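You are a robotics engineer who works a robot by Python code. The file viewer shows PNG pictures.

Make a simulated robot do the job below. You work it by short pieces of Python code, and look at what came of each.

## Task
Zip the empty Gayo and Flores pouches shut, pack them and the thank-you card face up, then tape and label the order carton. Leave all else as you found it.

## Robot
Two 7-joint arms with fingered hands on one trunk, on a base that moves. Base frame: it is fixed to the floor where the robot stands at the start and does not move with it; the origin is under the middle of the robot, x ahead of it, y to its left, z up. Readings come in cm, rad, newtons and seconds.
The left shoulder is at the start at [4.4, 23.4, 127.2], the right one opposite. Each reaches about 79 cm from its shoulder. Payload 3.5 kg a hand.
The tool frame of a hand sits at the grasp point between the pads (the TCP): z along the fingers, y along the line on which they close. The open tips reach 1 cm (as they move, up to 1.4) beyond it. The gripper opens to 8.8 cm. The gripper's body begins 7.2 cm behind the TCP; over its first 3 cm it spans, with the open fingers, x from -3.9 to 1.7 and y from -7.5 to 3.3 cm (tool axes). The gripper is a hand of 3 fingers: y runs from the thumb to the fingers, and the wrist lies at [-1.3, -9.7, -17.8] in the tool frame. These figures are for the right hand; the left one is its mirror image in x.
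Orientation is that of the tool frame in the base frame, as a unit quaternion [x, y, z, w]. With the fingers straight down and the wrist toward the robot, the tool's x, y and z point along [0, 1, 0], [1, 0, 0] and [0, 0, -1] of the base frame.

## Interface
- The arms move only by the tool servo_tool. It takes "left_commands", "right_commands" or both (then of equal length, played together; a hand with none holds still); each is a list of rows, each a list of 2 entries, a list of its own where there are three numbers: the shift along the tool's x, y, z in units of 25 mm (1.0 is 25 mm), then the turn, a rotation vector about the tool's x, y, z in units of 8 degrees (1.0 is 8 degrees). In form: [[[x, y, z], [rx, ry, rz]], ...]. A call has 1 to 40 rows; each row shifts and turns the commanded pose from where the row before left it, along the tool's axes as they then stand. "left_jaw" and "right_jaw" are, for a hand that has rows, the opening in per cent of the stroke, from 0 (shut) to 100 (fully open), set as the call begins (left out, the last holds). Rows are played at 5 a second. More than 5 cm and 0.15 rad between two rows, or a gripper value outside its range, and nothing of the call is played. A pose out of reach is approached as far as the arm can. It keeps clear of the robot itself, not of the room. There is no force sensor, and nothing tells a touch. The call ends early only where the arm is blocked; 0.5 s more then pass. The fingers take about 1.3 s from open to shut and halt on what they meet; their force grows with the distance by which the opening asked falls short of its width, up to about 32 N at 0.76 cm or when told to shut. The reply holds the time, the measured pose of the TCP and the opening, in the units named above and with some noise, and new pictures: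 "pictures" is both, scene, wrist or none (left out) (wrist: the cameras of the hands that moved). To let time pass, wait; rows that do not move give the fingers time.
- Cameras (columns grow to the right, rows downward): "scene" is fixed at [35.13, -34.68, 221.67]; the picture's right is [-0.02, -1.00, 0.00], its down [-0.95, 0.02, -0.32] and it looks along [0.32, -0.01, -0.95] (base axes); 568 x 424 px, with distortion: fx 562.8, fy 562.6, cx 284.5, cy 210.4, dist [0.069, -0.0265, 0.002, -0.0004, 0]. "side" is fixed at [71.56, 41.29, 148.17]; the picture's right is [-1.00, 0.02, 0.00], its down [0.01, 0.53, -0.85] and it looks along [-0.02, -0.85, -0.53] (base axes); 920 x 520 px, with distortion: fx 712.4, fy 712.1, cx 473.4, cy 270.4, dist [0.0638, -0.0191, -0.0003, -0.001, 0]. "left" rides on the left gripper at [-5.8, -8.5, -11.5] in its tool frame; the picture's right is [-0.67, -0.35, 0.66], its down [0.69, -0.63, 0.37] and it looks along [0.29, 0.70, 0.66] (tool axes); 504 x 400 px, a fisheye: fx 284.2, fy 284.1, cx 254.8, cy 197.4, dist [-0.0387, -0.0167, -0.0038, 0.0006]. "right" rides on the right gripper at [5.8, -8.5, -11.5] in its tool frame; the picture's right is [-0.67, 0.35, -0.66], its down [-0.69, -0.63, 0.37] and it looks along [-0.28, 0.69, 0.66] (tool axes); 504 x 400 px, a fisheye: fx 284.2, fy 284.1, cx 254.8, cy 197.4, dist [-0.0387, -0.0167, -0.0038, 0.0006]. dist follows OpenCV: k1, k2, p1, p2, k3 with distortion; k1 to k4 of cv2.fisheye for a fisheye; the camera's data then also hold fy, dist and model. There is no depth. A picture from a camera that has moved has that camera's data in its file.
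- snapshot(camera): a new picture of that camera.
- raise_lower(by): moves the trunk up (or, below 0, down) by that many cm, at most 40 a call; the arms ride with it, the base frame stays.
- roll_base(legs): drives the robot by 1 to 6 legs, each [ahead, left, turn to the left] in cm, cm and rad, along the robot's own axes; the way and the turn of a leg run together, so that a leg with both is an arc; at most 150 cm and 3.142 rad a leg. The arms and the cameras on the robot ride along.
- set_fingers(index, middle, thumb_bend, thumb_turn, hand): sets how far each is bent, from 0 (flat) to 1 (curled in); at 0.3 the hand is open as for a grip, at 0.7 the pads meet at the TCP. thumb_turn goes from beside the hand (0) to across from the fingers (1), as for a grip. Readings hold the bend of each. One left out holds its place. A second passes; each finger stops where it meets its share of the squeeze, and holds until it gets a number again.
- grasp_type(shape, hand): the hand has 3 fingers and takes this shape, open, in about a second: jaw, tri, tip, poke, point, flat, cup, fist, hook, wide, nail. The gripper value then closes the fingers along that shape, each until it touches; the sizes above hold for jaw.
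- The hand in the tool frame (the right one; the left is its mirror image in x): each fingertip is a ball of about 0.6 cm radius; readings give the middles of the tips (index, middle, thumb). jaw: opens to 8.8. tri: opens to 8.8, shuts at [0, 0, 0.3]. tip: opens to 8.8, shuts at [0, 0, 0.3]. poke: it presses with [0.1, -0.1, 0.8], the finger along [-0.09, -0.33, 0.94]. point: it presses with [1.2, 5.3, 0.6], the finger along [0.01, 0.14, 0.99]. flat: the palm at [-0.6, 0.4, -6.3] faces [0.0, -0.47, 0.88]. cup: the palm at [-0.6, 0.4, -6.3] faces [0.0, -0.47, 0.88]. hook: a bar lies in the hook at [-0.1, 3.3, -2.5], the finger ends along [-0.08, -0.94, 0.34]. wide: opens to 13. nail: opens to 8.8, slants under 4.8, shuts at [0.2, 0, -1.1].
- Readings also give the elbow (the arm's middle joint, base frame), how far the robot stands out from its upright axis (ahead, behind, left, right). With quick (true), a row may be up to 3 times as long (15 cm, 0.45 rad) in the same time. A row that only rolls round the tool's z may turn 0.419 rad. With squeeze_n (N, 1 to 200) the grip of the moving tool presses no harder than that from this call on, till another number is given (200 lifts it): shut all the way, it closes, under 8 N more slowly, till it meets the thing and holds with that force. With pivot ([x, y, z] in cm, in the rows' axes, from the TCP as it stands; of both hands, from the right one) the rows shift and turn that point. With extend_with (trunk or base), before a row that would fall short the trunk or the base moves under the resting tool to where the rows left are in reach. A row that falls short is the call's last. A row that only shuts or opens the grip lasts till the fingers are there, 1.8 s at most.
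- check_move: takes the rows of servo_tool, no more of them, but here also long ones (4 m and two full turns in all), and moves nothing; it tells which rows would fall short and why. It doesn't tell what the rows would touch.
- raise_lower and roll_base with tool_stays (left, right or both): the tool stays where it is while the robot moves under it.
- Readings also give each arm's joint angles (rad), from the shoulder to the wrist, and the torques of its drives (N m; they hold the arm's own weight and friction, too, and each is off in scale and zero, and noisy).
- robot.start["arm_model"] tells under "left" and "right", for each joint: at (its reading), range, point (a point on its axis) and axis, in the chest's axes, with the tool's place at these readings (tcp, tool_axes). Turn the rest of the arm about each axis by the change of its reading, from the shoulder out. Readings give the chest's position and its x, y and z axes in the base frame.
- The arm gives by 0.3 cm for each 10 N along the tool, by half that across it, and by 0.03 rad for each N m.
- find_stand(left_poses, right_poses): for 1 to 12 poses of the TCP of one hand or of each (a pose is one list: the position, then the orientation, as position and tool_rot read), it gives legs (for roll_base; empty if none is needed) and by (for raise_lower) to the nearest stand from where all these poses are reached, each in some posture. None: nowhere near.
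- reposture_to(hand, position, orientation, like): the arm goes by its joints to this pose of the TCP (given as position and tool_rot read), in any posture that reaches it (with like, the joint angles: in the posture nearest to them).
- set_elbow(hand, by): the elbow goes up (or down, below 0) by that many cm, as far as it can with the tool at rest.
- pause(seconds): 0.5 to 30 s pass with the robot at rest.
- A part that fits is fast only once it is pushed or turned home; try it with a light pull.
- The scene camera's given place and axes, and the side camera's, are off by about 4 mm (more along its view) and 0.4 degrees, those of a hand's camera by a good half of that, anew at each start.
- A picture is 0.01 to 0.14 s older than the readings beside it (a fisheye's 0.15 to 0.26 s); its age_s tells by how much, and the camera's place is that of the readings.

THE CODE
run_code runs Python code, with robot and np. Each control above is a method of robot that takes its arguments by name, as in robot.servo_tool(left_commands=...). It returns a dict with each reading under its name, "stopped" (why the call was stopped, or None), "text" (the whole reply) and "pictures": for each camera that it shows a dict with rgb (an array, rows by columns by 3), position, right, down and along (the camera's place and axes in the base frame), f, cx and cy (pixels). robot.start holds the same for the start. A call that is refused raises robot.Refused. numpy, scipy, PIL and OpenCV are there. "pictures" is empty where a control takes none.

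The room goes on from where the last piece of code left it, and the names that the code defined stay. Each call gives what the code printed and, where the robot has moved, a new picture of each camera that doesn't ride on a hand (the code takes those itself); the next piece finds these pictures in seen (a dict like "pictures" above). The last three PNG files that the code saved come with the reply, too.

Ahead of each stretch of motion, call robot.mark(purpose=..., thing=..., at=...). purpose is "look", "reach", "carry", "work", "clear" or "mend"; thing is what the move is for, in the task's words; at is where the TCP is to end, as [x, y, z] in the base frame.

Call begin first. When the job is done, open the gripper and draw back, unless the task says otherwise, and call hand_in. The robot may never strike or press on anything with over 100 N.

Request:
begin()

```text
The code runs in /workdir/runs/start0.
time_s: 0.0
left_position: [46.64, -3.49, 114.5]
left_tool_rot: [0.706, 0.708, -0.001, -0.001]
left_width: 8.74
left_shape: jaw
left_bend: [0.3, 0.3, 0.3, 0.97]
left_fingertips: [[-0.51, 4.9, 0.23], [0.96, 5.02, 0.35], [-0.03, -5.09, 0.07]]
left_joint angles: [1.581, 0.504, -1.126, 1.778, 1.686, -2.087, 2.217]
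left_joint torques: [13.88, 2.9, 6.31, -0.78, -0.33, -0.22, 0.05]
left_elbow: [34.52, 26.67, 128.35]
right_position: [32.24, -46.9, 93.48]
right_tool_rot: [0.707, 0.707, -0.001, -0.002]
right_width: 8.75
right_shape: jaw
right_bend: [0.3, 0.3, 0.3, 0.97]
right_fingertips: [[0.47, 4.94, 0.12], [-0.92, 5.03, 0.3], [-0.07, -4.95, 0.08]]
right_joint angles: [-0.454, 1.892, -0.302, 2.073, 0.436, -0.323, 1.548]
right_joint torques: [3.19, 8.92, 3.7, -0.11, -0.04, 0.04, 0.03]
right_elbow: [4.06, -53.34, 133.01]
trunk travel left (down, up): [-32.9, 12.5]
robot x, y, heading: [0.07, 0.12, 0.005]
stands out: [53.0, 25.2, 32.1, 60.0]
chest position: [-1.49, -0.23, 125.33]
chest axes: [[0.999, 0.0001, -0.0449], [0.0, 1.0, 0.0017], [0.0449, -0.0017, 0.999]]
at 0 s; pictures: scene, side
```

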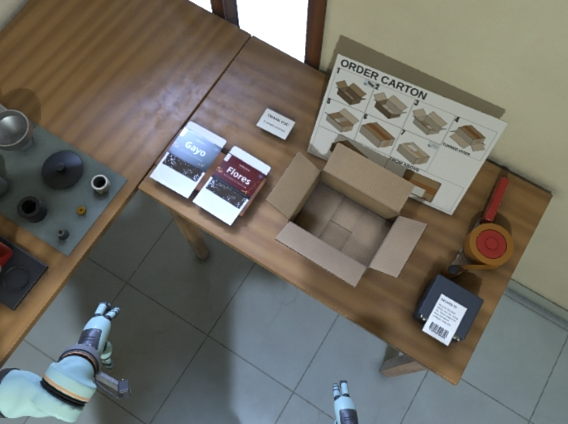

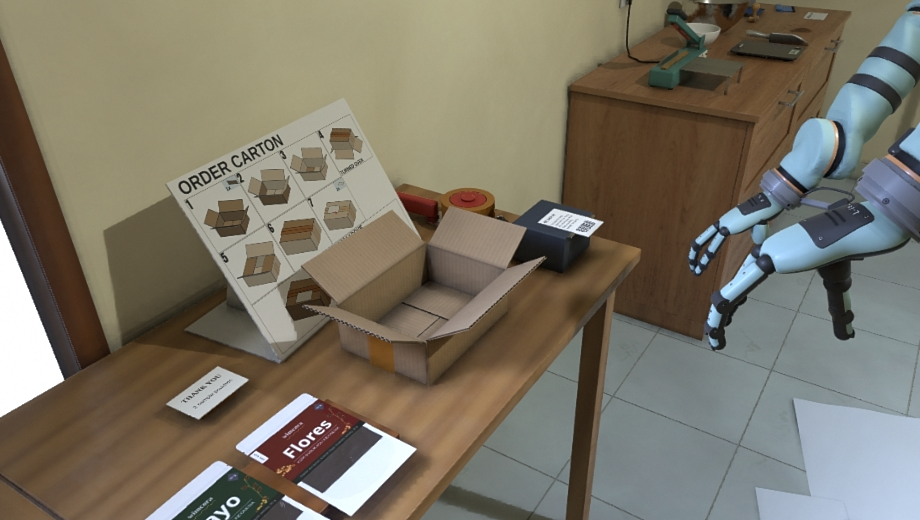

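```python
from PIL import Image
import cv2, json
print(robot.start.keys())
for k,v in robot.start['pictures'].items():
    print(k,{a:(b if a!='rgb' else b.shape) for a,b in v.items()})
print(robot.start['arm_model'])
def crop(p,box,s,name):
    im=Image.fromarray(p['rgb'] if isinstance(p,dict) else p).crop(box)
    im=im.resize((int(im.width*s),int(im.height*s)),Image.LANCZOS); im.save(name)
P=robot.start['pictures']
crop(P['scene'],(130,20,568,400),3,'a.png')
crop(P['side'],(150,80,650,400),3,'b.png')
crop(P['side'],(100,340,450,520),4,'c.png')
```

```text
dict_keys(['stopped', 'text', 'time_s', 'left_position', 'left_tool_rot', 'left_width', 'left_shape', 'left_bend', 'left_fingertips', 'left_joint angles', 'left_joint torques', 'left_elbow', 'right_position', 'right_tool_rot', 'right_width', 'right_shape', 'right_bend', 'right_fingertips', 'right_joint angles', 'right_joint torques', 'right_elbow', 'trunk travel left (down, up)', 'robot x, y, heading', 'stands out', 'chest position', 'chest axes', 'pictures', 'arm_model'])
scene {'position': array([ 35.13, -34.68, 221.67]), 'right': array([-0.021 , -0.9998,  0.    ]), 'down': array([-0.9459,  0.0199, -0.3239]), 'along': array([ 0.3239, -0.0068, -0.9461]), 'f': 562.8, 'cx': 284.5, 'cy': 210.4, 'fy': 562.6, 'dist': array([ 0.069 , -0.0265,  0.002 , -0.0004,  0.    ]), 'model': 'radial', 'age_s': 0.108, 'rgb': (424, 568, 3)}
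right {'position': array([ 23.73, -41.2 , 104.87]), 'right': array([ 0.349 , -0.6706,  0.6546]), 'down': array([-0.6308, -0.6847, -0.3652]), 'along': array([ 0.6931, -0.2854, -0.6619]), 'f': 284.2, 'cx': 254.8, 'cy': 197.4, 'fy': 284.1, 'dist': array([-0.0387, -0.0167, -0.0038,  0.0006]), 'model': 'fisheye', 'age_s': 0.181, 'rgb': (400, 504, 3)}
left {'position': array([ 38.2 ,  -9.27, 125.98]), 'right': array([-0.3484, -0.6699, -0.6557]), 'down': array([-0.6311,  0.6848, -0.3643]), 'along': array([ 0.6931,  0.2869, -0.6614]), 'f': 284.2, 'cx': 254.8, 'cy': 197.4, 'fy': 284.1, 'dist': array([-0.0387, -0.0167, -0.0038,  0.0006]), 'model': 'fisheye', 'age_s': 0.207, 'rgb': (400, 504, 3)}
side {'position': array([ 71.56,  41.29, 148.17]), 'right': array([-0.9998,  0.0212,  0.    ]), 'down': array([ 0.0112,  0.527 , -0.8498]), 'along': array([-0.018 , -0.8496, -0.5271]), 'f': 712.4, 'cx': 473.4, 'cy': 270.4, 'fy': 712.1, 'dist': array([ 0.0638, -0.0191, -0.0003, -0.001 ,  0.    ]), 'model': 'radial', 'age_s': 0.097, 'rgb': (520, 920, 3)}
{'left': {'at': [1.58144, 0.50388, -1.12626, 1.77797, 1.68599, -2.08741, 2.21727], 'range': [[-1.15192, 2.96706], [-0.40143, 2.56563], [-2.56563, 2.56563], [0.03491, 2.51327], [-2.86234, 2.86234], [-2.86234, 2.86234], [-3.00197, 3.00197]], 'point': [[3.77, 17.52, 0.08], [5.75, 23.66, 2.0], [14.6, 25.39, 2.64], [35.75, 26.59, 4.59], [38.38, 17.49, 6.12], [37.85, -1.76, 8.75], [41.35, -1.77, 4.52]], 'axis': [[0.0005, -0.9558, -0.2939], [-0.0124, -0.2939, 0.9558], [-0.9791, -0.1905, -0.0712], [0.0985, -0.1376, -0.9856], [0.0273, 0.9904, -0.1355], [-0.8519, 0.5207, -0.0569], [-0.6376, 0.0017, 0.7704]], 'slides': [False, False, False, False, False, False, False], 'tcp': [48.33, -3.07, -8.57], 'tool_axes': [[-0.0009, 1.0, -0.0028], [0.999, 0.001,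 0.0455], [0.0455, -0.0028, -0.999]]}, 'right': {'at': [-0.45413, 1.89229, -0.30177, 2.0738, 0.43563, -0.32306, 1.54758], 'range': [[-1.15192, 2.96706], [-0.40143, 2.56563], [-2.56563, 2.56563], [0.03491, 2.51327], [-2.86234, 2.86234], [-2.86234, 2.86234], [-3.00197, 3.00197]], 'point': [[3.76, -17.08, 0.14], [2.89, -23.76, 0.34], [2.97, -32.34, 3.19], [5.26, -52.94, 7.96], [12.1, -53.14, 1.24], [24.43, -47.82, -12.82], [27.93, -47.83, -17.05]], 'axis': [[-0.0006, -0.9548, 0.2972], [-0.8994, 0.1304, 0.4172], [0.0088, -0.9489, 0.3155], [0.6846, 0.2357, 0.6898], [0.6344, 0.2734, -0.7231], [0.9859, -0.019, 0.1661], [0.6371, -0.001, -0.7708]], 'slides': [False, False, False, False, False, False, False], 'tcp': [34.91, -46.58, -30.15], 'tool_axes': [[-0.0008, 1.0, -0.0019], [0.999, 0.0008, 0.045], [0.045, -0.0019, -0.999]]}}
at 0 s; pictures: a.png, b.png, c.png
```

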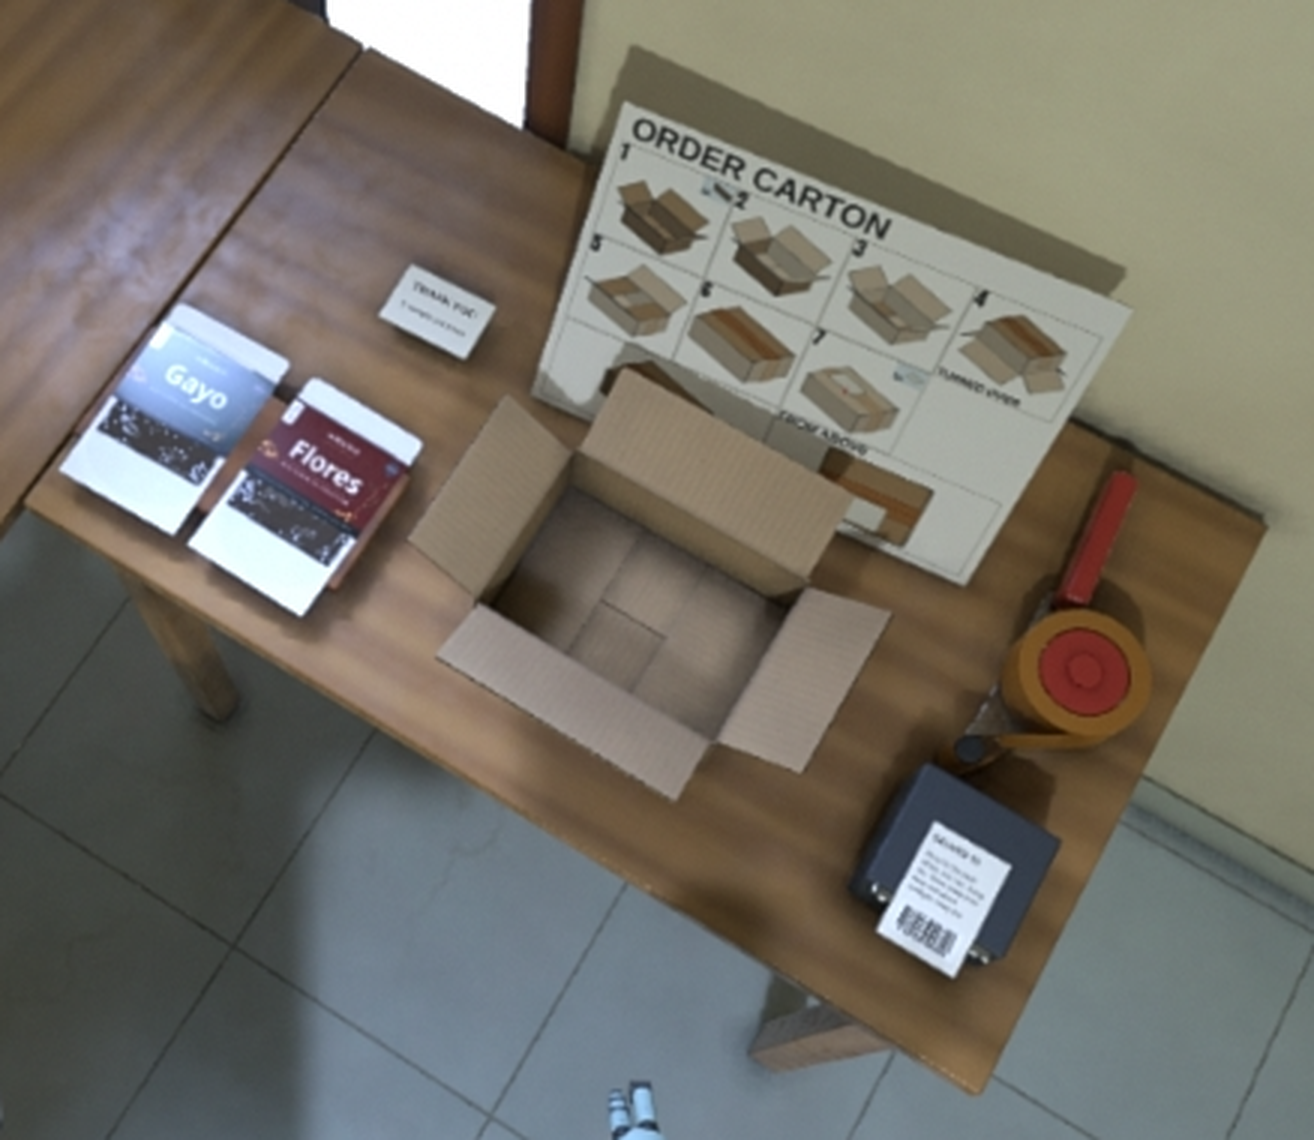

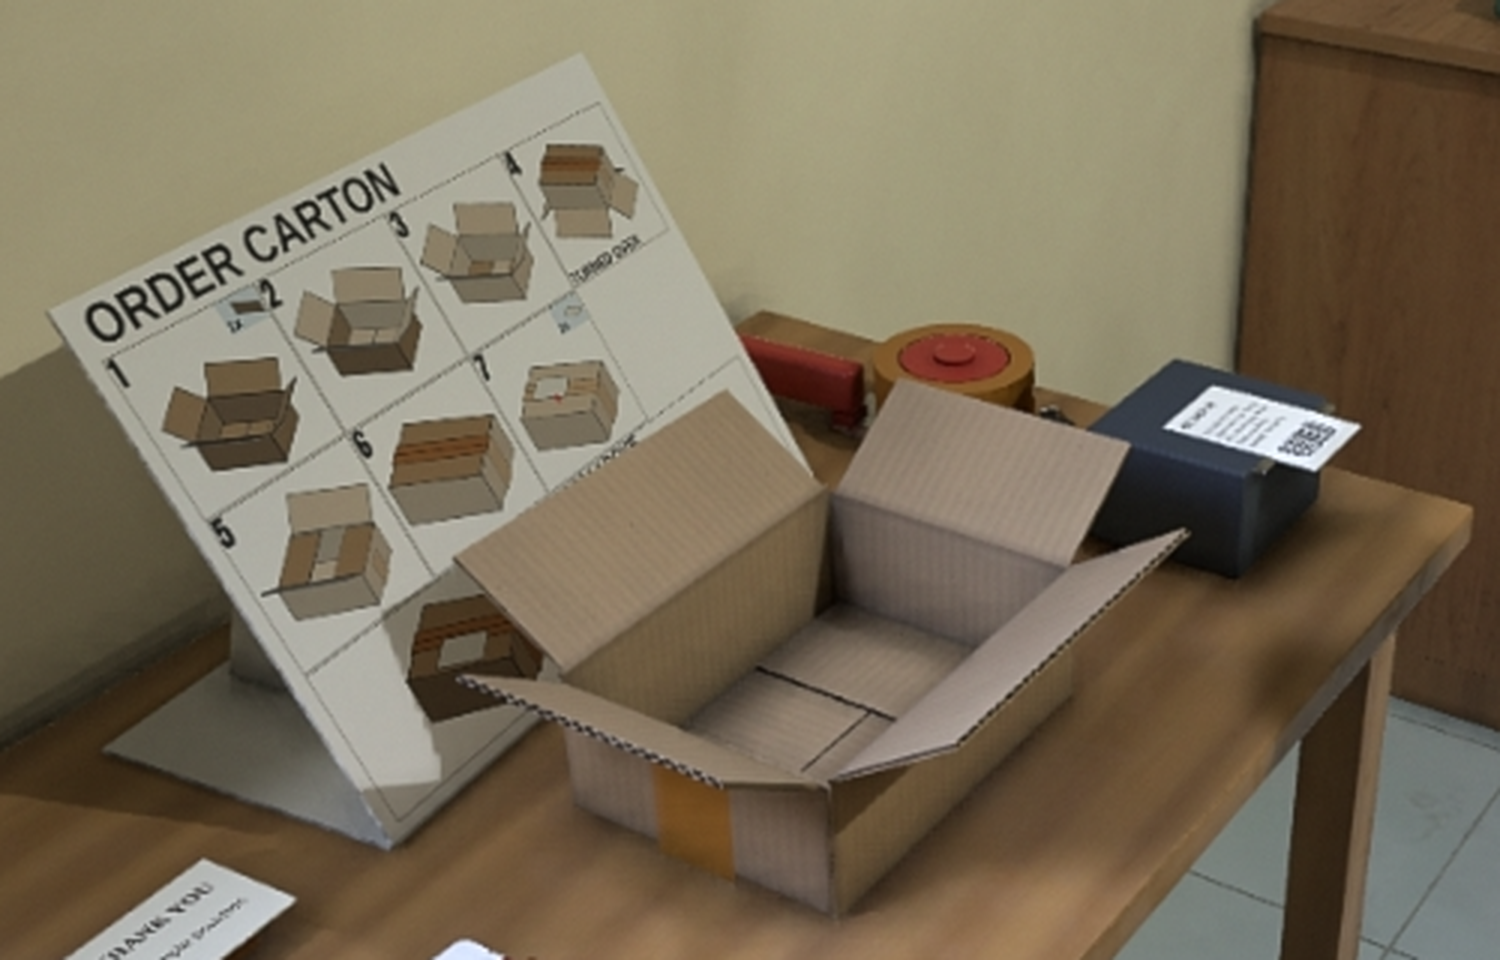

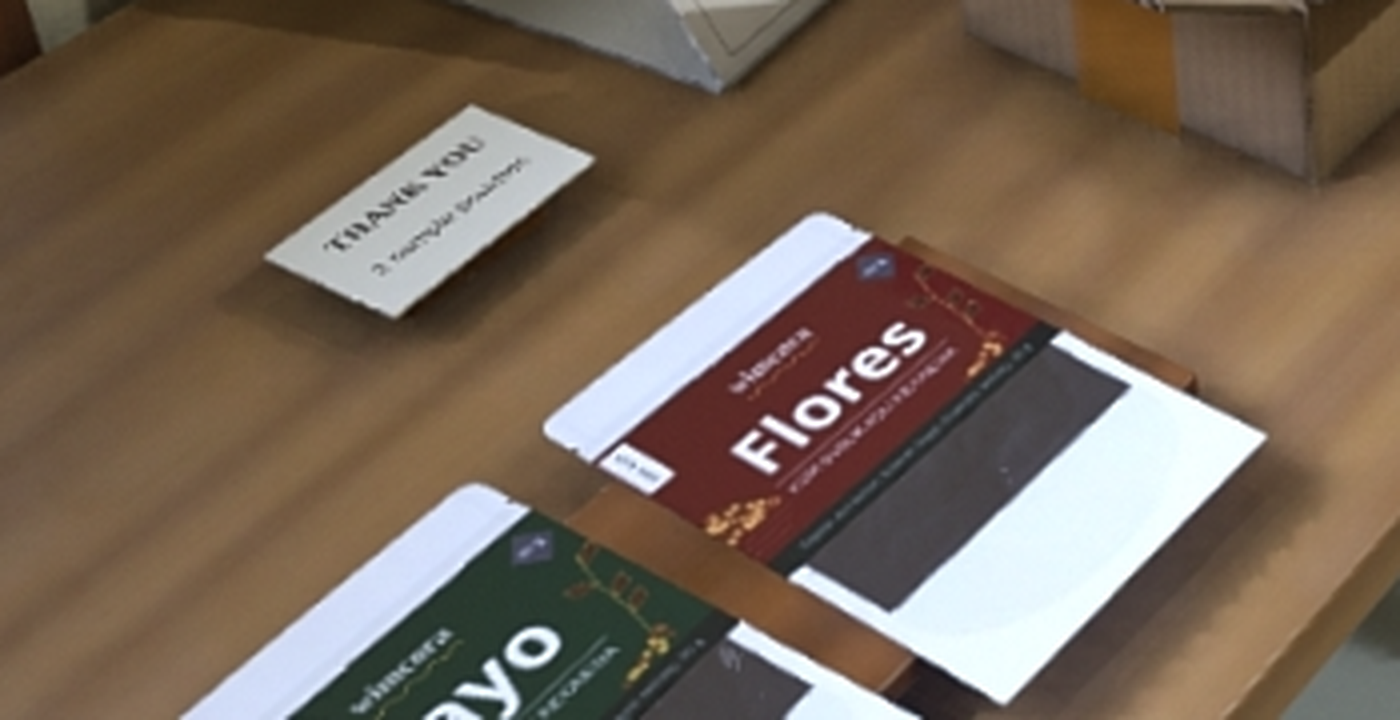

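```python
def avg(cam,n=8):
    ps=[robot.snapshot(camera=cam) for i in range(n)]
    ps=[p['pictures'][cam] if 'pictures' in p else p for p in ps]
    q=dict(ps[-1]); q['rgb']=np.clip(np.mean([p['rgb'].astype(float) for p in ps],0)+.5,0,255).astype(np.uint8)
    return q
S0=avg('scene',12); D0=avg('side',12); L0=avg('left',4); R0=avg('right',4)
crop(S0,(300,30,520,230),6,'a.png')
crop(D0,(160,90,430,370),5,'b.png')
Image.fromarray(np.hstack([L0['rgb'],R0['rgb']])).resize((2016,800),Image.LANCZOS).save('c.png')
print(robot.snapshot(camera='scene')['text'])
```

```text
taken
at 0 s; pictures: a.png, b.png
```

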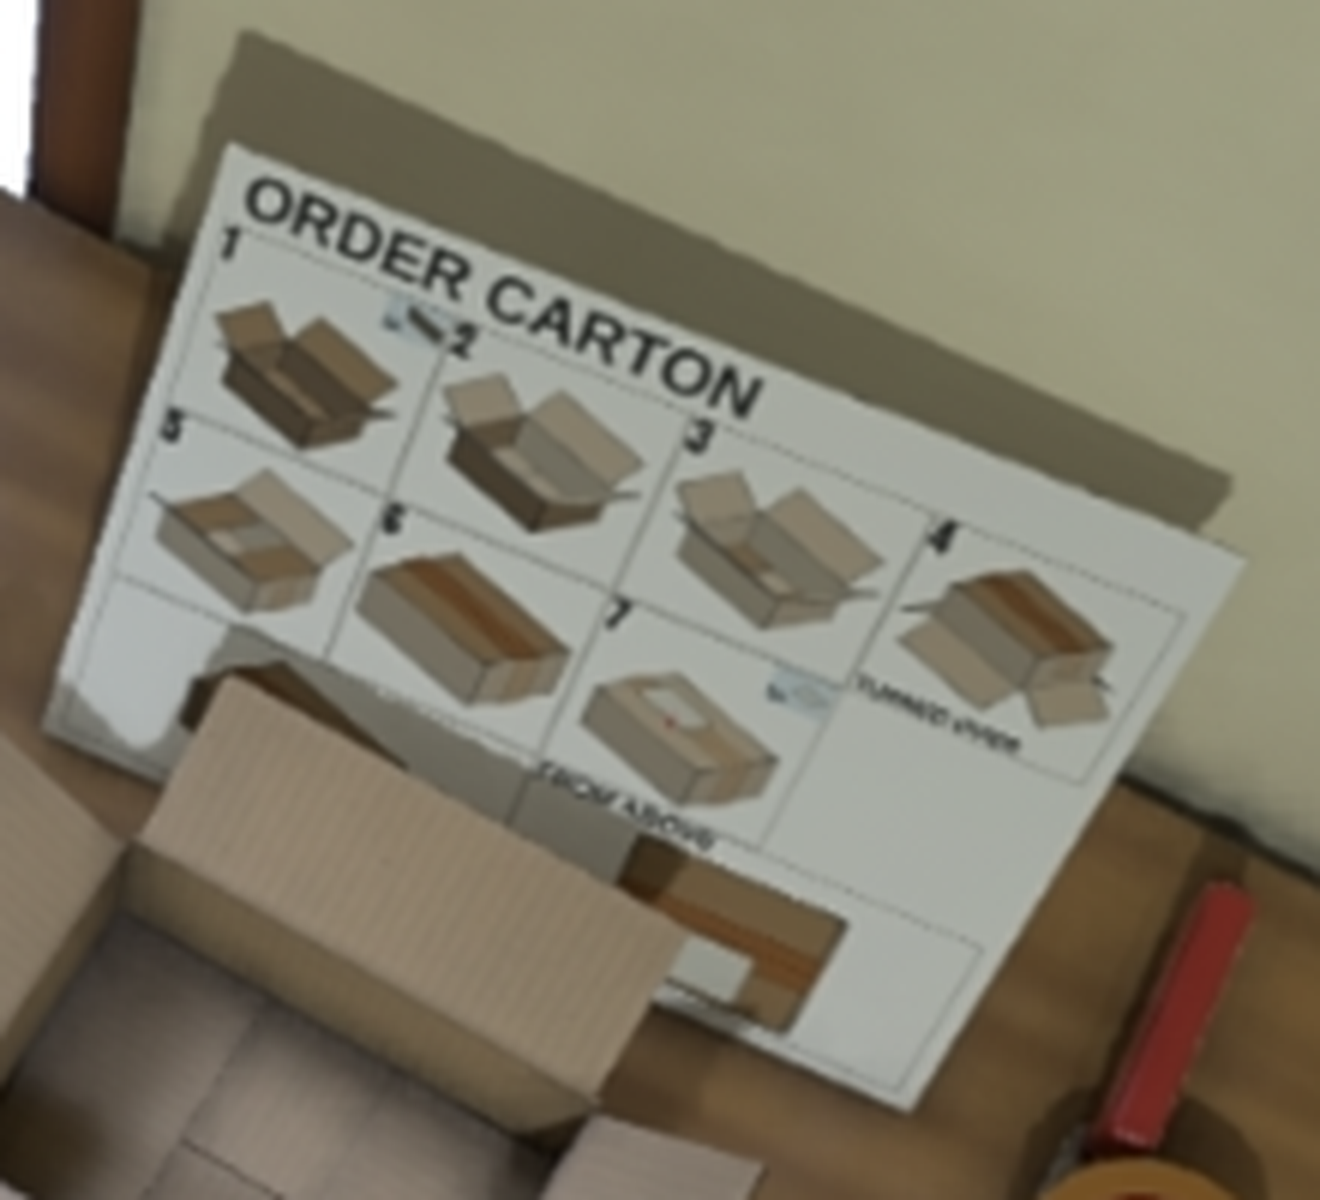

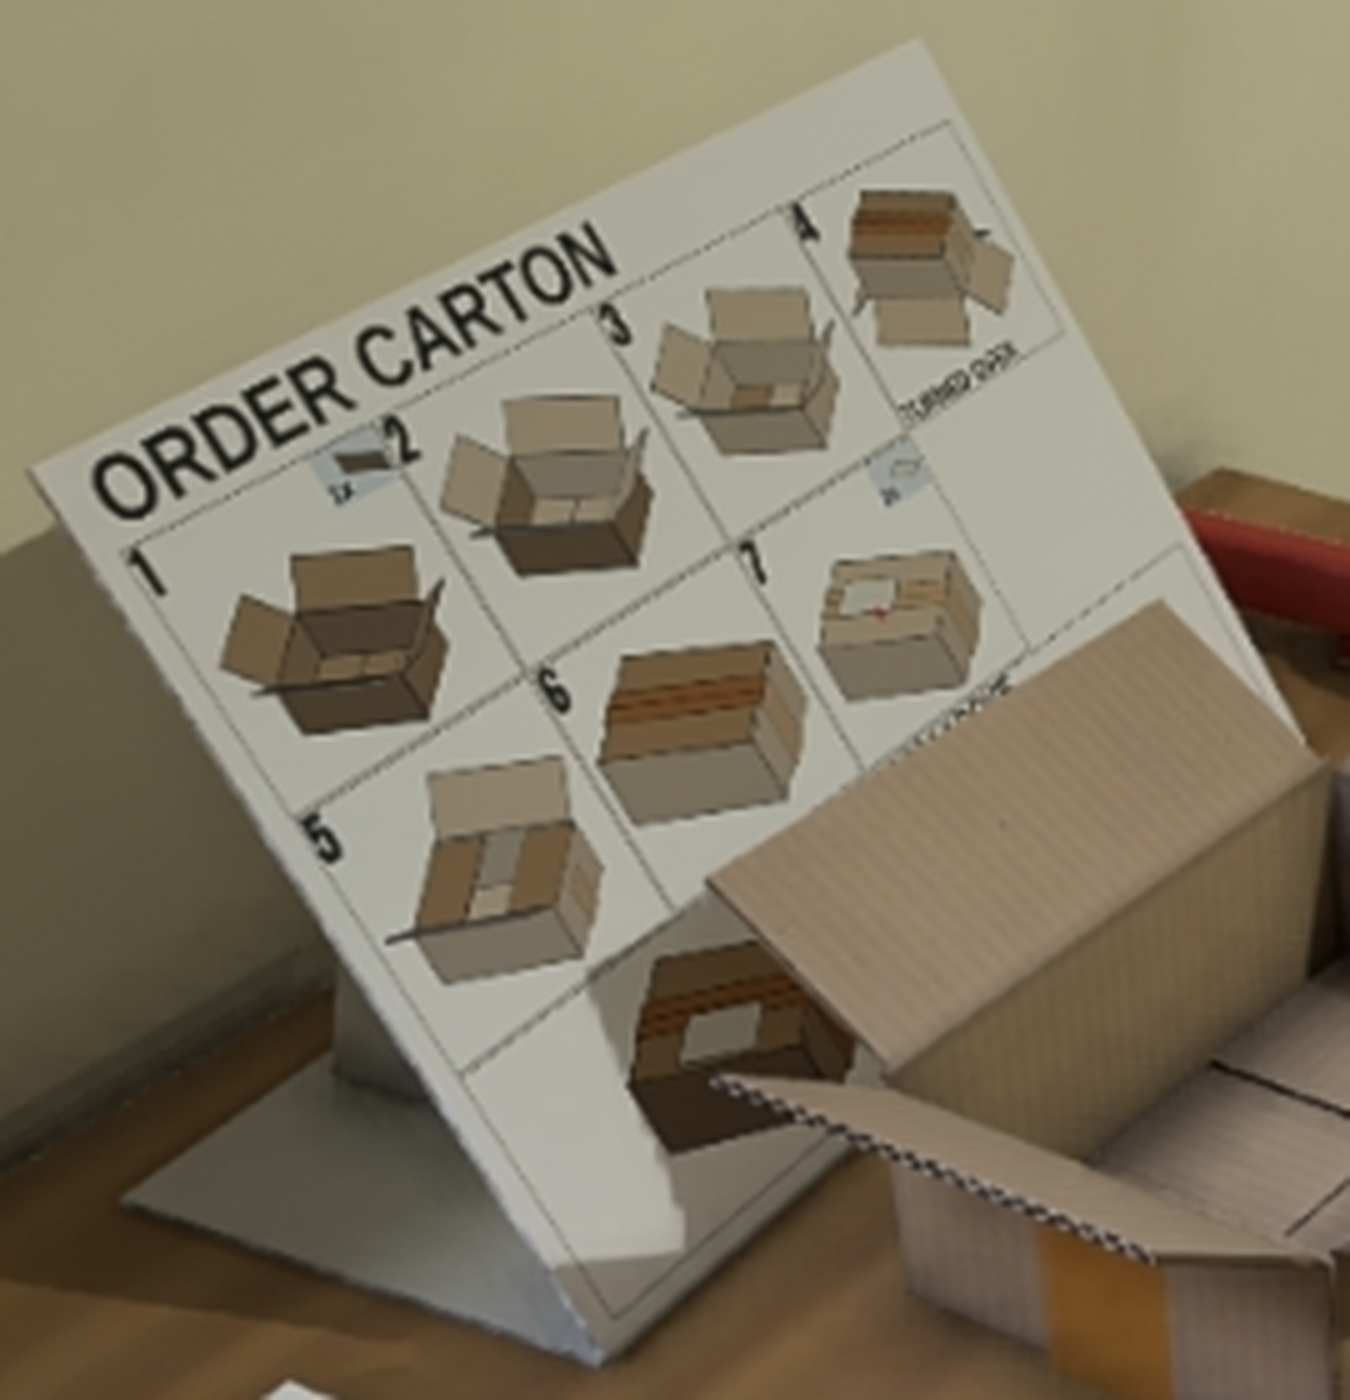

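View /workdir/runs/start0/c.png

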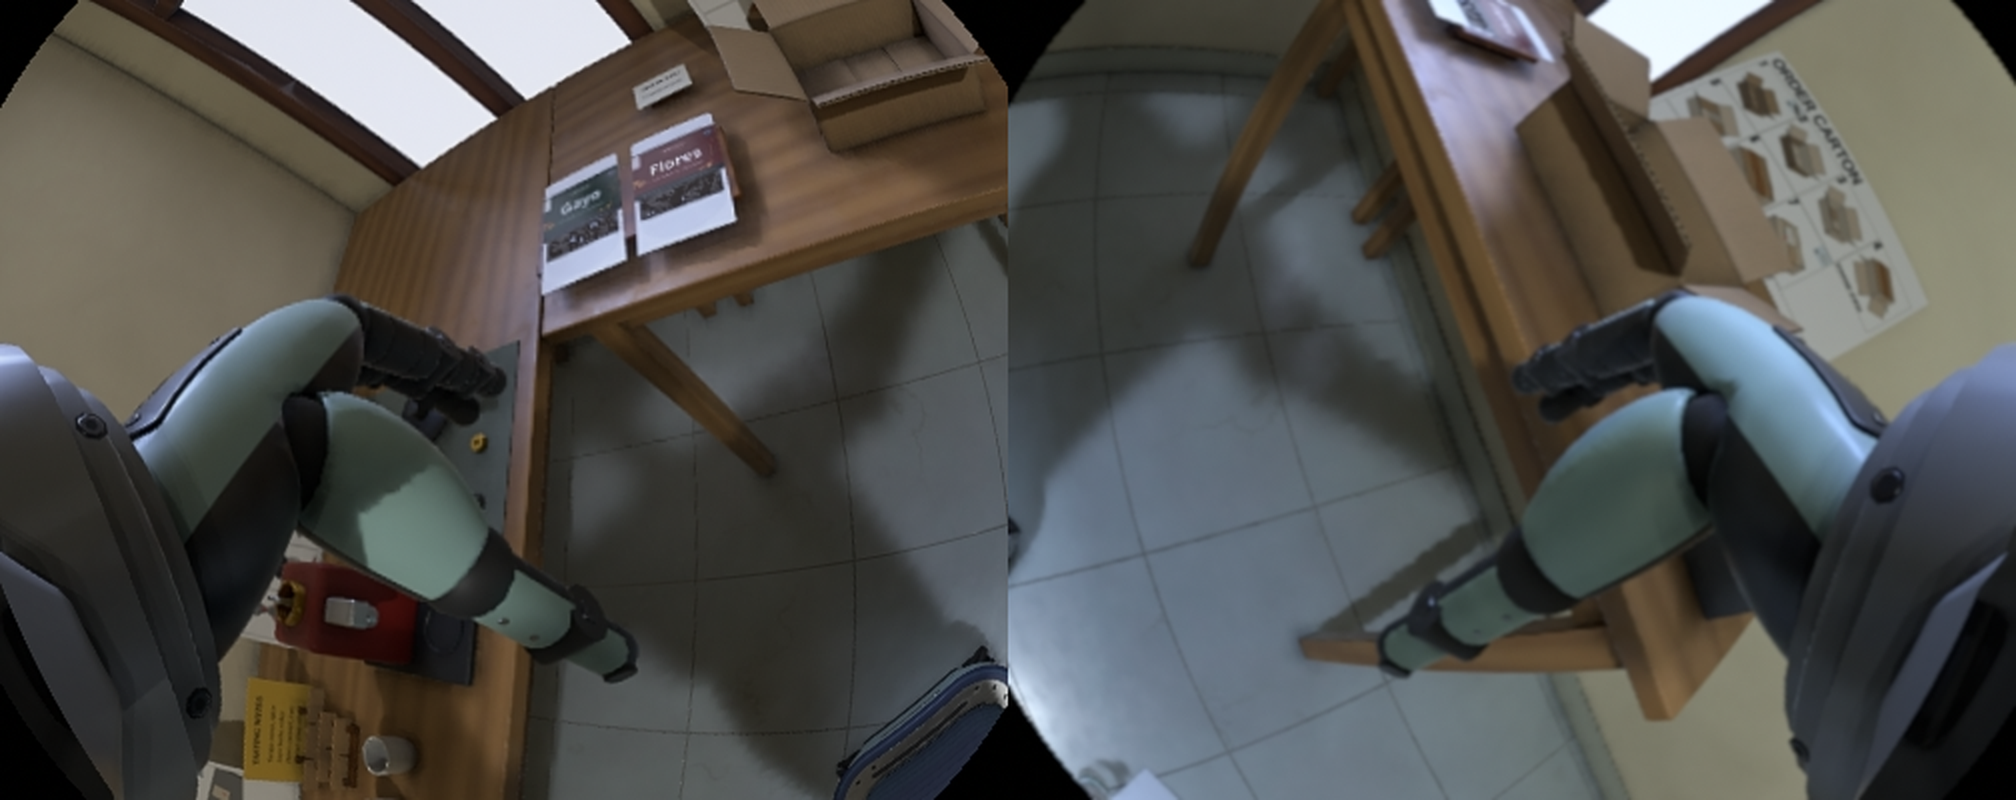

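```python
from scipy.spatial.transform import Rotation as Rot
from scipy.optimize import least_squares
np.set_printoptions(precision=2,suppress=True,linewidth=160)
def K(p): return np.array([[p['f'],0,p['cx']],[0,p.get('fy',p['f']),p['cy']],[0,0,1.]])
def Rc(p):
    R=np.array([p['right'],p['down'],p['along']],float).T
    u,s,v=np.linalg.svd(R); return u@v
def ray(p,uv):
    uv=np.array(uv,float).reshape(-1,1,2)
    if p.get('model')=='fisheye': n=cv2.fisheye.undistortPoints(uv,K(p),np.array(p['dist'],float))
    else: n=cv2.undistortPoints(uv,K(p),np.array(p['dist'],float))
    n=n.reshape(-1,2); d=np.c_[n,np.ones(len(n))]@Rc(p).T
    d/=np.linalg.norm(d,axis=1)[:,None]
    return d[0] if len(d)==1 else d
def proj(p,X):
    X=np.array(X,float).reshape(-1,3); c=(X-p['position'])@Rc(p)
    if p.get('model')=='fisheye':
        r=np.hypot(c[:,0],c[:,1])+1e-12; th=np.arctan2(r,c[:,2]); k=p['dist']
        td=th*(1+k[0]*th**2+k[1]*th**4+k[2]*th**6+k[3]*th**8)
        uv=np.c_[p['f']*td*c[:,0]/r+p['cx'],p['fy']*td*c[:,1]/r+p['cy']]
    else:
        x=c[:,0]/c[:,2]; y=c[:,1]/c[:,2]; k1,k2,p1,p2,k3=p['dist']; r2=x*x+y*y
        g=1+k1*r2+k2*r2*r2+k3*r2**3
        uv=np.c_[p['f']*(x*g+2*p1*x*y+p2*(r2+2*x*x))+p['cx'],p['fy']*(y*g+p1*(r2+2*y*y)+2*p2*x*y)+p['cy']]
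    return uv[0] if len(uv)==1 else uv
def onz(p,uv,z):
    d=ray(p,uv); o=np.array(p['position'])
    if d.ndim==1: return o+d*(z-o[2])/d[2]
    return o+d*((z-o[2])/d[:,2])[:,None]
def tri(*obs):
    A=np.zeros((3,3)); b=np.zeros(3)
    for p,uv in obs:
        d=ray(p,uv); M=np.eye(3)-np.outer(d,d); A+=M; b+=M@p['position']
    X=np.linalg.solve(A,b)
    return X,[round(float(np.linalg.norm(proj(p,X)-uv)),1) for p,uv in obs]
def cp(box0,s,x,y): return (box0[0]+(x+.5)/s-.5,box0[1]+(y+.5)/s-.5)
sa=lambda x,y:cp((130,20),3,x,y); db=lambda x,y:cp((150,80),3,x,y); dc=lambda x,y:cp((100,340),4,x,y)
pts={
'table FR':(sa(984,1092),db(1470,507)),
'card TL':(sa(413,263),dc(263,258)),'card TR':(sa(497,307),dc(471,103)),'card BR':(sa(466,360),dc(596,158)),'card BL':(sa(379,316),dc(396,319)),
'fl BR':(sa(303,615),dc(1268,436)),'fl BL':(sa(187,546),dc(1004,706)),'fl TR':(sa(427,441),dc(820,207)),'fl TL':(sa(312,374),dc(537,430)),
'ga TR':(sa(292,362),dc(470,478)),
'box rim FL':(sa(478,601),db(830,785)),'box rim BL':(sa(575,452),db(563,673)),'box rim BR':(sa(808,585),db(829,487)),'box rim FR':(sa(716,741),db(1070,567)),
'flapB L':(sa(623,367),db(455,558)),'flapB R':(sa(857,493),db(725,390)),
'flapR B':(sa(890,612),db(899,379)),'flapR F':(sa(801,772),db(1131,444)),
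'flapF R':(sa(675,799),db(1187,531)),'flapF L':(sa(437,657),db(958,747)),
'flapL F':(sa(410,540),db(720,783)),'flapL B':(sa(508,395),db(458,679)),
'label FL':(sa(877,931),db(1315,471)),'label FR':(sa(955,976),db(1361,426)),'label BR':(sa(1011,866),db(1213,386)),'label BL':(sa(935,821),db(1163,427)),
'roll':(sa(1083,670),db(953,350)),
'sign TL':(sa(625,101),db(48,311)),'sign TR':(sa(1133,311),db(582,53)),'sign BL':(sa(531,394),db(390,845)),
}
W={}
for k,(a,b) in pts.items():
    X,e=tri((S0,a),(D0,b)); W[k]=X; print(k,X,e)
```

```text
table FR [ 38.39 -75.53  80.42] [3.8, 4.8]
card TL [111.75 -31.6   83.06] [3.7, 8.1]
card TR [107.05 -39.18  83.27] [3.4, 6.9]
card BR [101.93 -36.21  83.1 ] [3.2, 6.5]
card BL [106.39 -28.41  83.18] [3.5, 7.7]
fl BR [ 77.89 -21.66  83.95] [3.1, 6.5]
fl BL [ 84.45 -11.68  84.13] [2.5, 5.9]
fl TR [ 93.58 -32.53  83.95] [3.7, 7.4]
fl TL [100.19 -22.4   84.18] [3.6, 8.2]
ga TR [101.59 -20.6   84.05] [3.2, 7.5]
box rim FL [ 77.14 -36.54  88.93] [3.5, 6.3]
box rim BL [ 90.24 -45.16  89.34] [2.8, 5.0]
box rim BR [ 78.05 -63.82  89.03] [3.0, 4.5]
box rim FR [ 65.05 -55.29  88.83] [3.4, 5.2]
flapB L [ 95.8  -49.15  93.63] [3.7, 6.4]
flapB R [ 84.1  -67.45  93.46] [4.1, 5.9]
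flapR B [ 74.18 -69.14  93.14] [3.7, 5.1]
flapR F [ 61.5  -60.95  93.14] [3.6, 5.1]
flapF R [ 59.53 -51.09  93.46] [3.6, 5.5]
flapF L [ 71.25 -33.13  93.44] [3.1, 5.7]
flapL F [ 81.26 -31.16  93.16] [2.8, 5.3]
flapL B [ 93.88 -39.52  92.99] [3.2, 6.0]
label FL [ 50.12 -66.7   88.07] [3.4, 4.5]
label FR [ 46.58 -72.23  88.07] [3.8, 4.9]
label BR [ 54.84 -77.59  88.16] [3.7, 4.7]
label BL [ 58.45 -72.12  88.22] [3.6, 4.7]
roll [ 70.89 -86.    86.77] [3.6, 4.5]
sign TL [112.27 -49.04 107.07] [4.3, 8.0]
sign TR [ 93.15 -85.95 106.83] [4.1, 5.3]
sign BL [ 99.16 -42.04  81.47] [3.3, 6.3]
at 0 s; pictures: none, as the robot has not moved
```

```python
from PIL import ImageDraw
def st():
    return robot.snapshot(camera='scene')
R_=robot.start
def pose(r,h): return np.array(r[h+'_position'],float),Rot.from_quat(r[h+'_tool_rot']).as_matrix()
def tips(r,h):
    p,R=pose(r,h); return p+np.array(r[h+'_fingertips'])@R.T
def zoom(p,box,s,marks=None,grid=0,gain=1.0):
    a=p['rgb'] if isinstance(p,dict) else p
    if gain!=1.0: a=(255*(a/255.)**(1/gain)).astype(np.uint8)
    im=Image.fromarray(a).crop(box); im=im.resize((int(im.width*s),int(im.height*s)),Image.BICUBIC)
    d=ImageDraw.Draw(im)
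    f=lambda u,v:((u-box[0]+.5)*s-.5,(v-box[1]+.5)*s-.5)
    if grid:
        for u in range((box[0]//grid+1)*grid,box[2],grid):
            x,_=f(u,0); d.line([(x,0),(x,8)],fill='yellow'); d.text((x+2,8),str(u),fill='yellow')
        for v in range((box[1]//grid+1)*grid,box[3],grid):
            _,y=f(0,v); d.line([(0,y),(8,y)],fill='yellow'); d.text((10,y-5),str(v),fill='yellow')
    if marks is not None:
        for uv in np.array(marks).reshape(-1,2):
            x,y=f(*uv); d.ellipse([x-2.5,y-2.5,x+2.5,y+2.5],outline='red')
    return im
def sheet(ims,name,cols=None):
    cols=cols or len(ims); rows=[ims[i:i+cols] for i in range(0,len(ims),cols)]
    Wd=max(sum(i.width for i in r) for r in rows); H=sum(max(i.height for i in r) for r in rows)
    o=Image.new('RGB',(Wd,H)); y=0
    for r in rows:
        x=0
        for i in r: o.paste(i,(x,y)); x+=i.width
        y+=max(i.height for i in r)
    o.save(name)
T=np.vstack([tips(R_,'left'),tips(R_,'right')])
print(T); print(proj(S0,T)); print(proj(D0,T))
sheet([zoom(S0,(80,290,140,380),8,proj(S0,T),10,1.5),zoom(S0,(320,370,370,424),8,proj(S0,T),10,1.5)],'a.png')
sheet([zoom(D0,(680,210,870,360),7,proj(D0,T),10,1.5)],'b.png')
sheet([zoom(L0,(250,0,504,180),6,proj(L0,np.array(list(W.values()))),20,1.2)],'c.png')
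```

```text
[[ 51.54  -3.99 114.26]
 [ 51.66  -2.52 114.14]
 [ 41.55  -3.53 114.44]
 [ 37.18 -46.43  93.34]
 [ 37.27 -47.82  93.16]
 [ 27.29 -46.97  93.42]]
[[119.39 316.26]
 [111.7  315.97]
 [111.98 372.03]
 [338.87 393.55]
 [345.22 393.01]
 [344.18 444.16]]
[[714.31 330.24]
 [718.47 342.89]
 [845.64 330.59]
 [697.16 270.26]
 [693.6  266.34]
 [764.51 267.06]]
at 0 s; pictures: a.png, b.png, c.png
```

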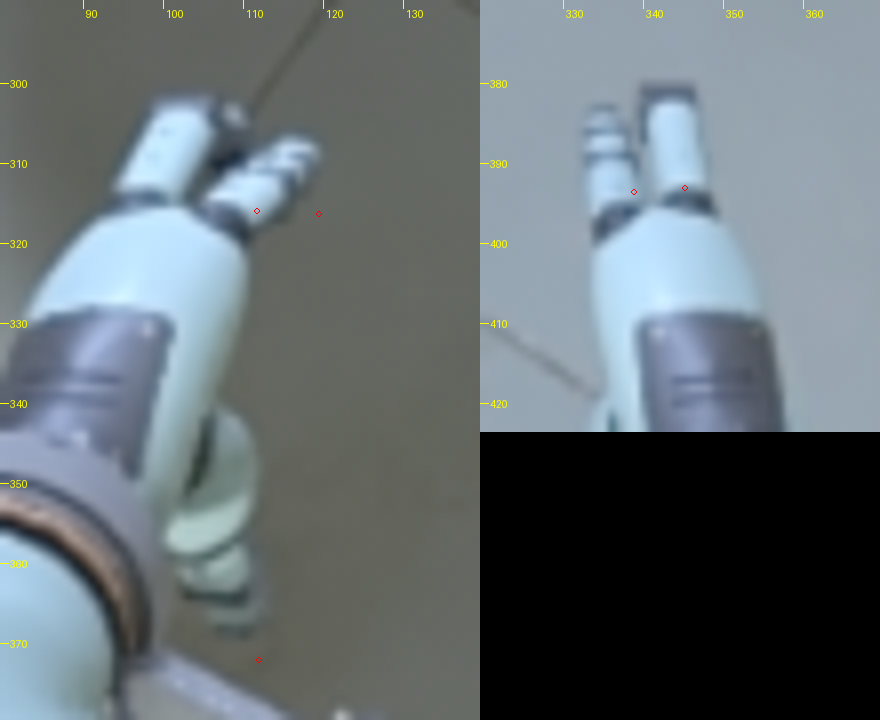

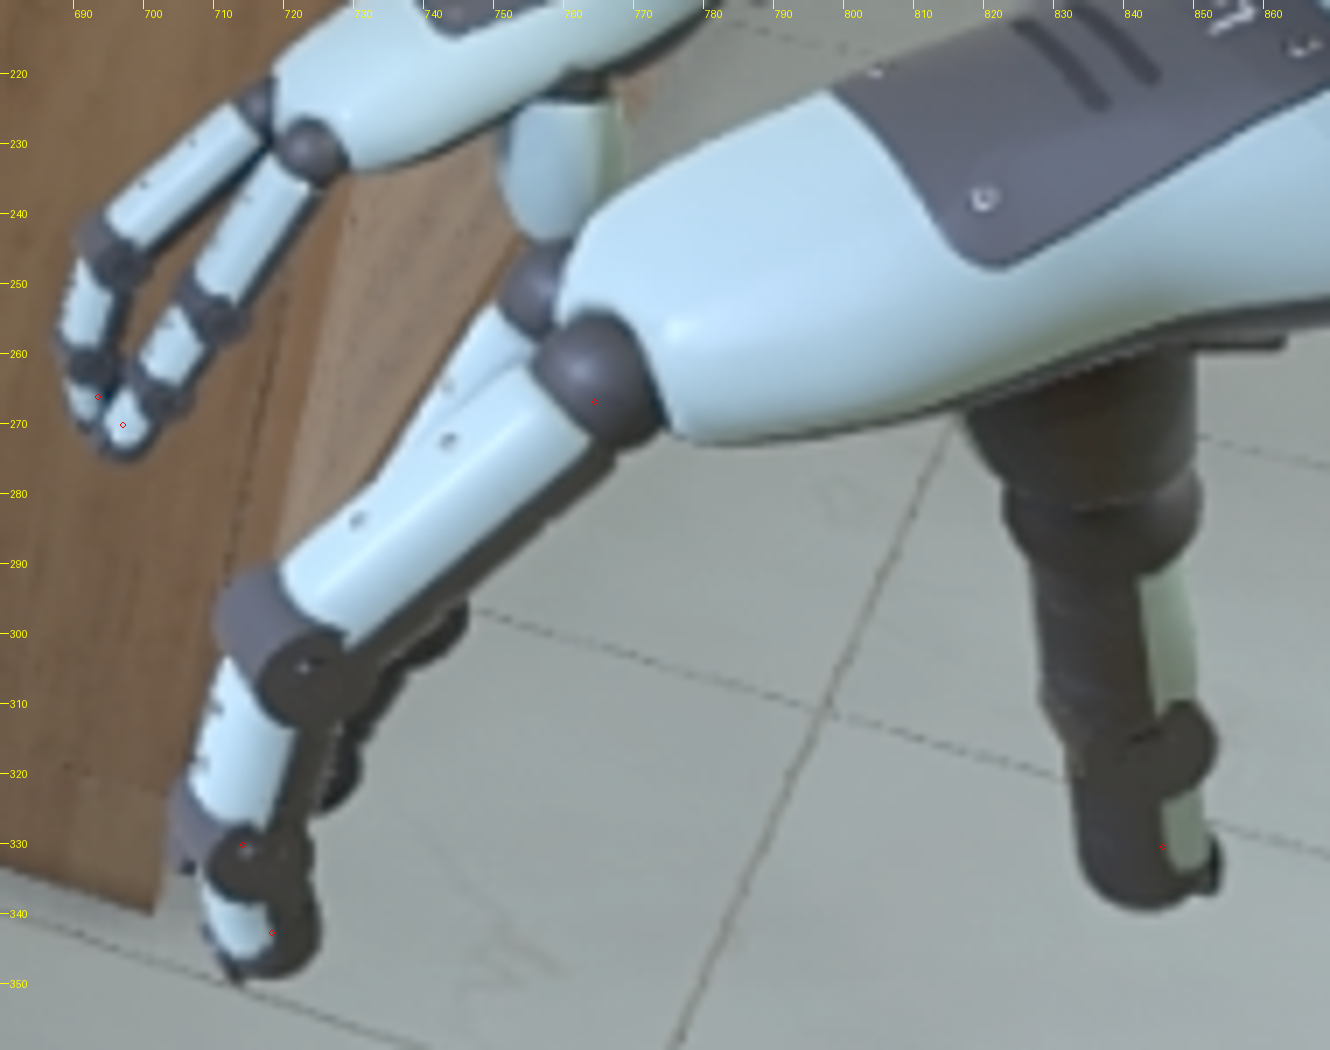

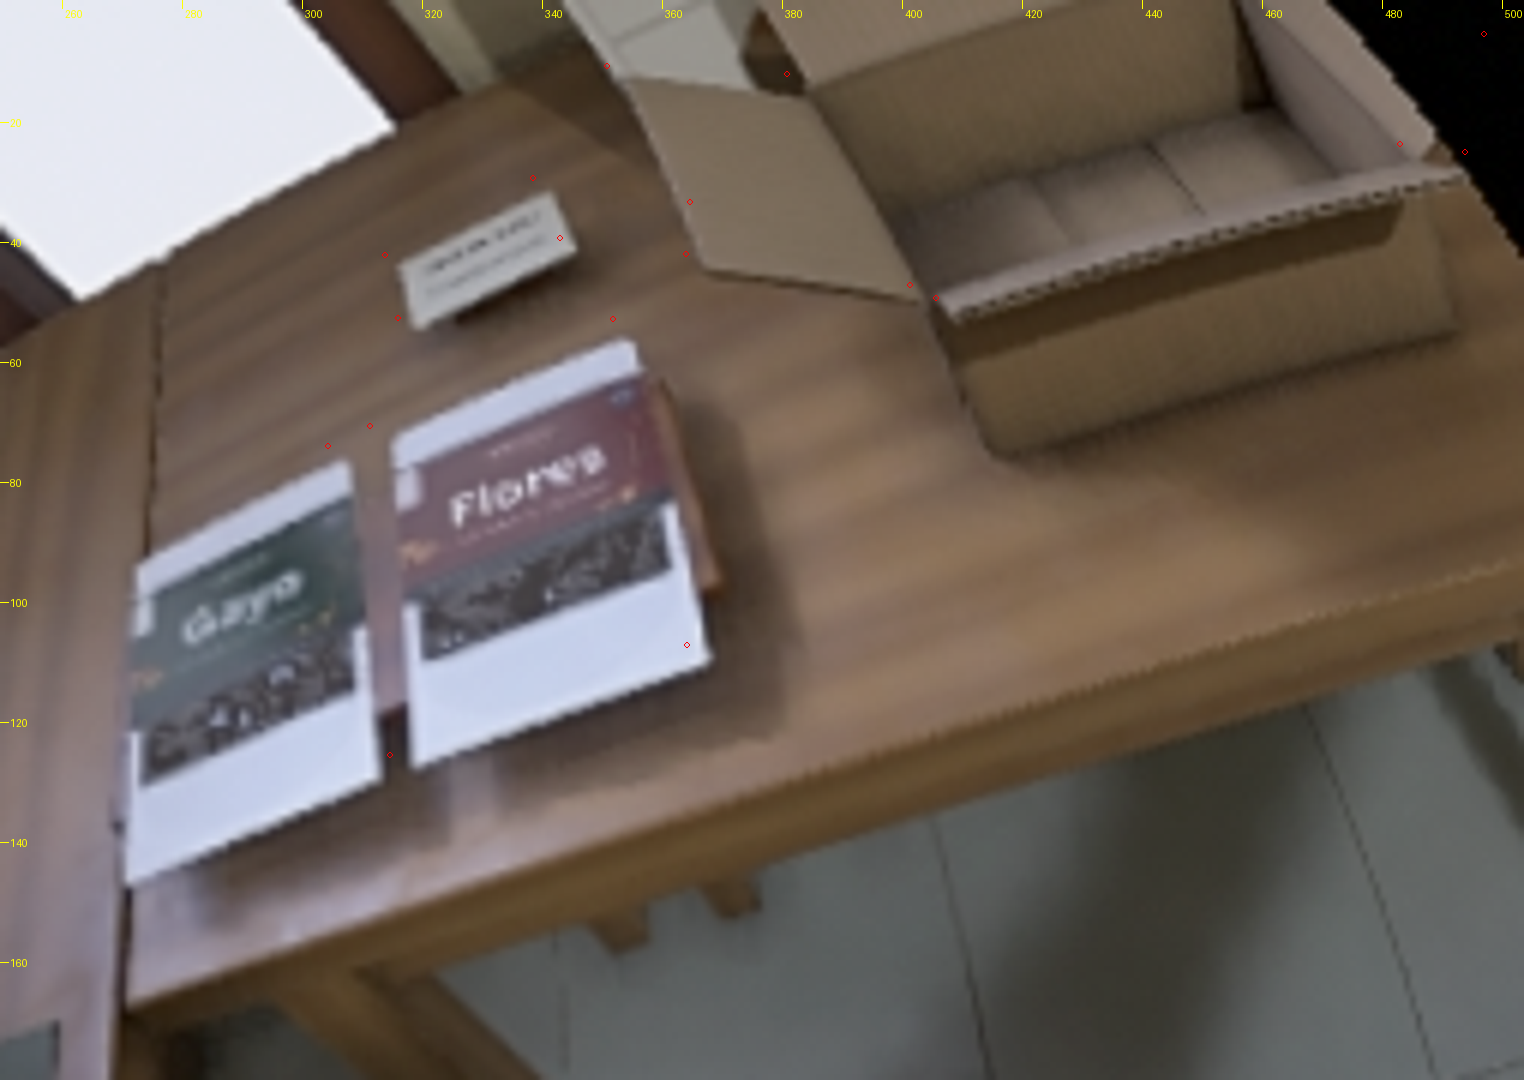

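```python
sheet([zoom(S0,(135,100,305,235),9,None,10)],'a.png')
sheet([zoom(S0,(405,165,535,355),8,None,10,1.3)],'b.png')
sheet([zoom(D0,(380,170,620,290),7,None,10,1.3)],'c.png')
```

```text
at 0 s; pictures: a.png, b.png, c.png
```

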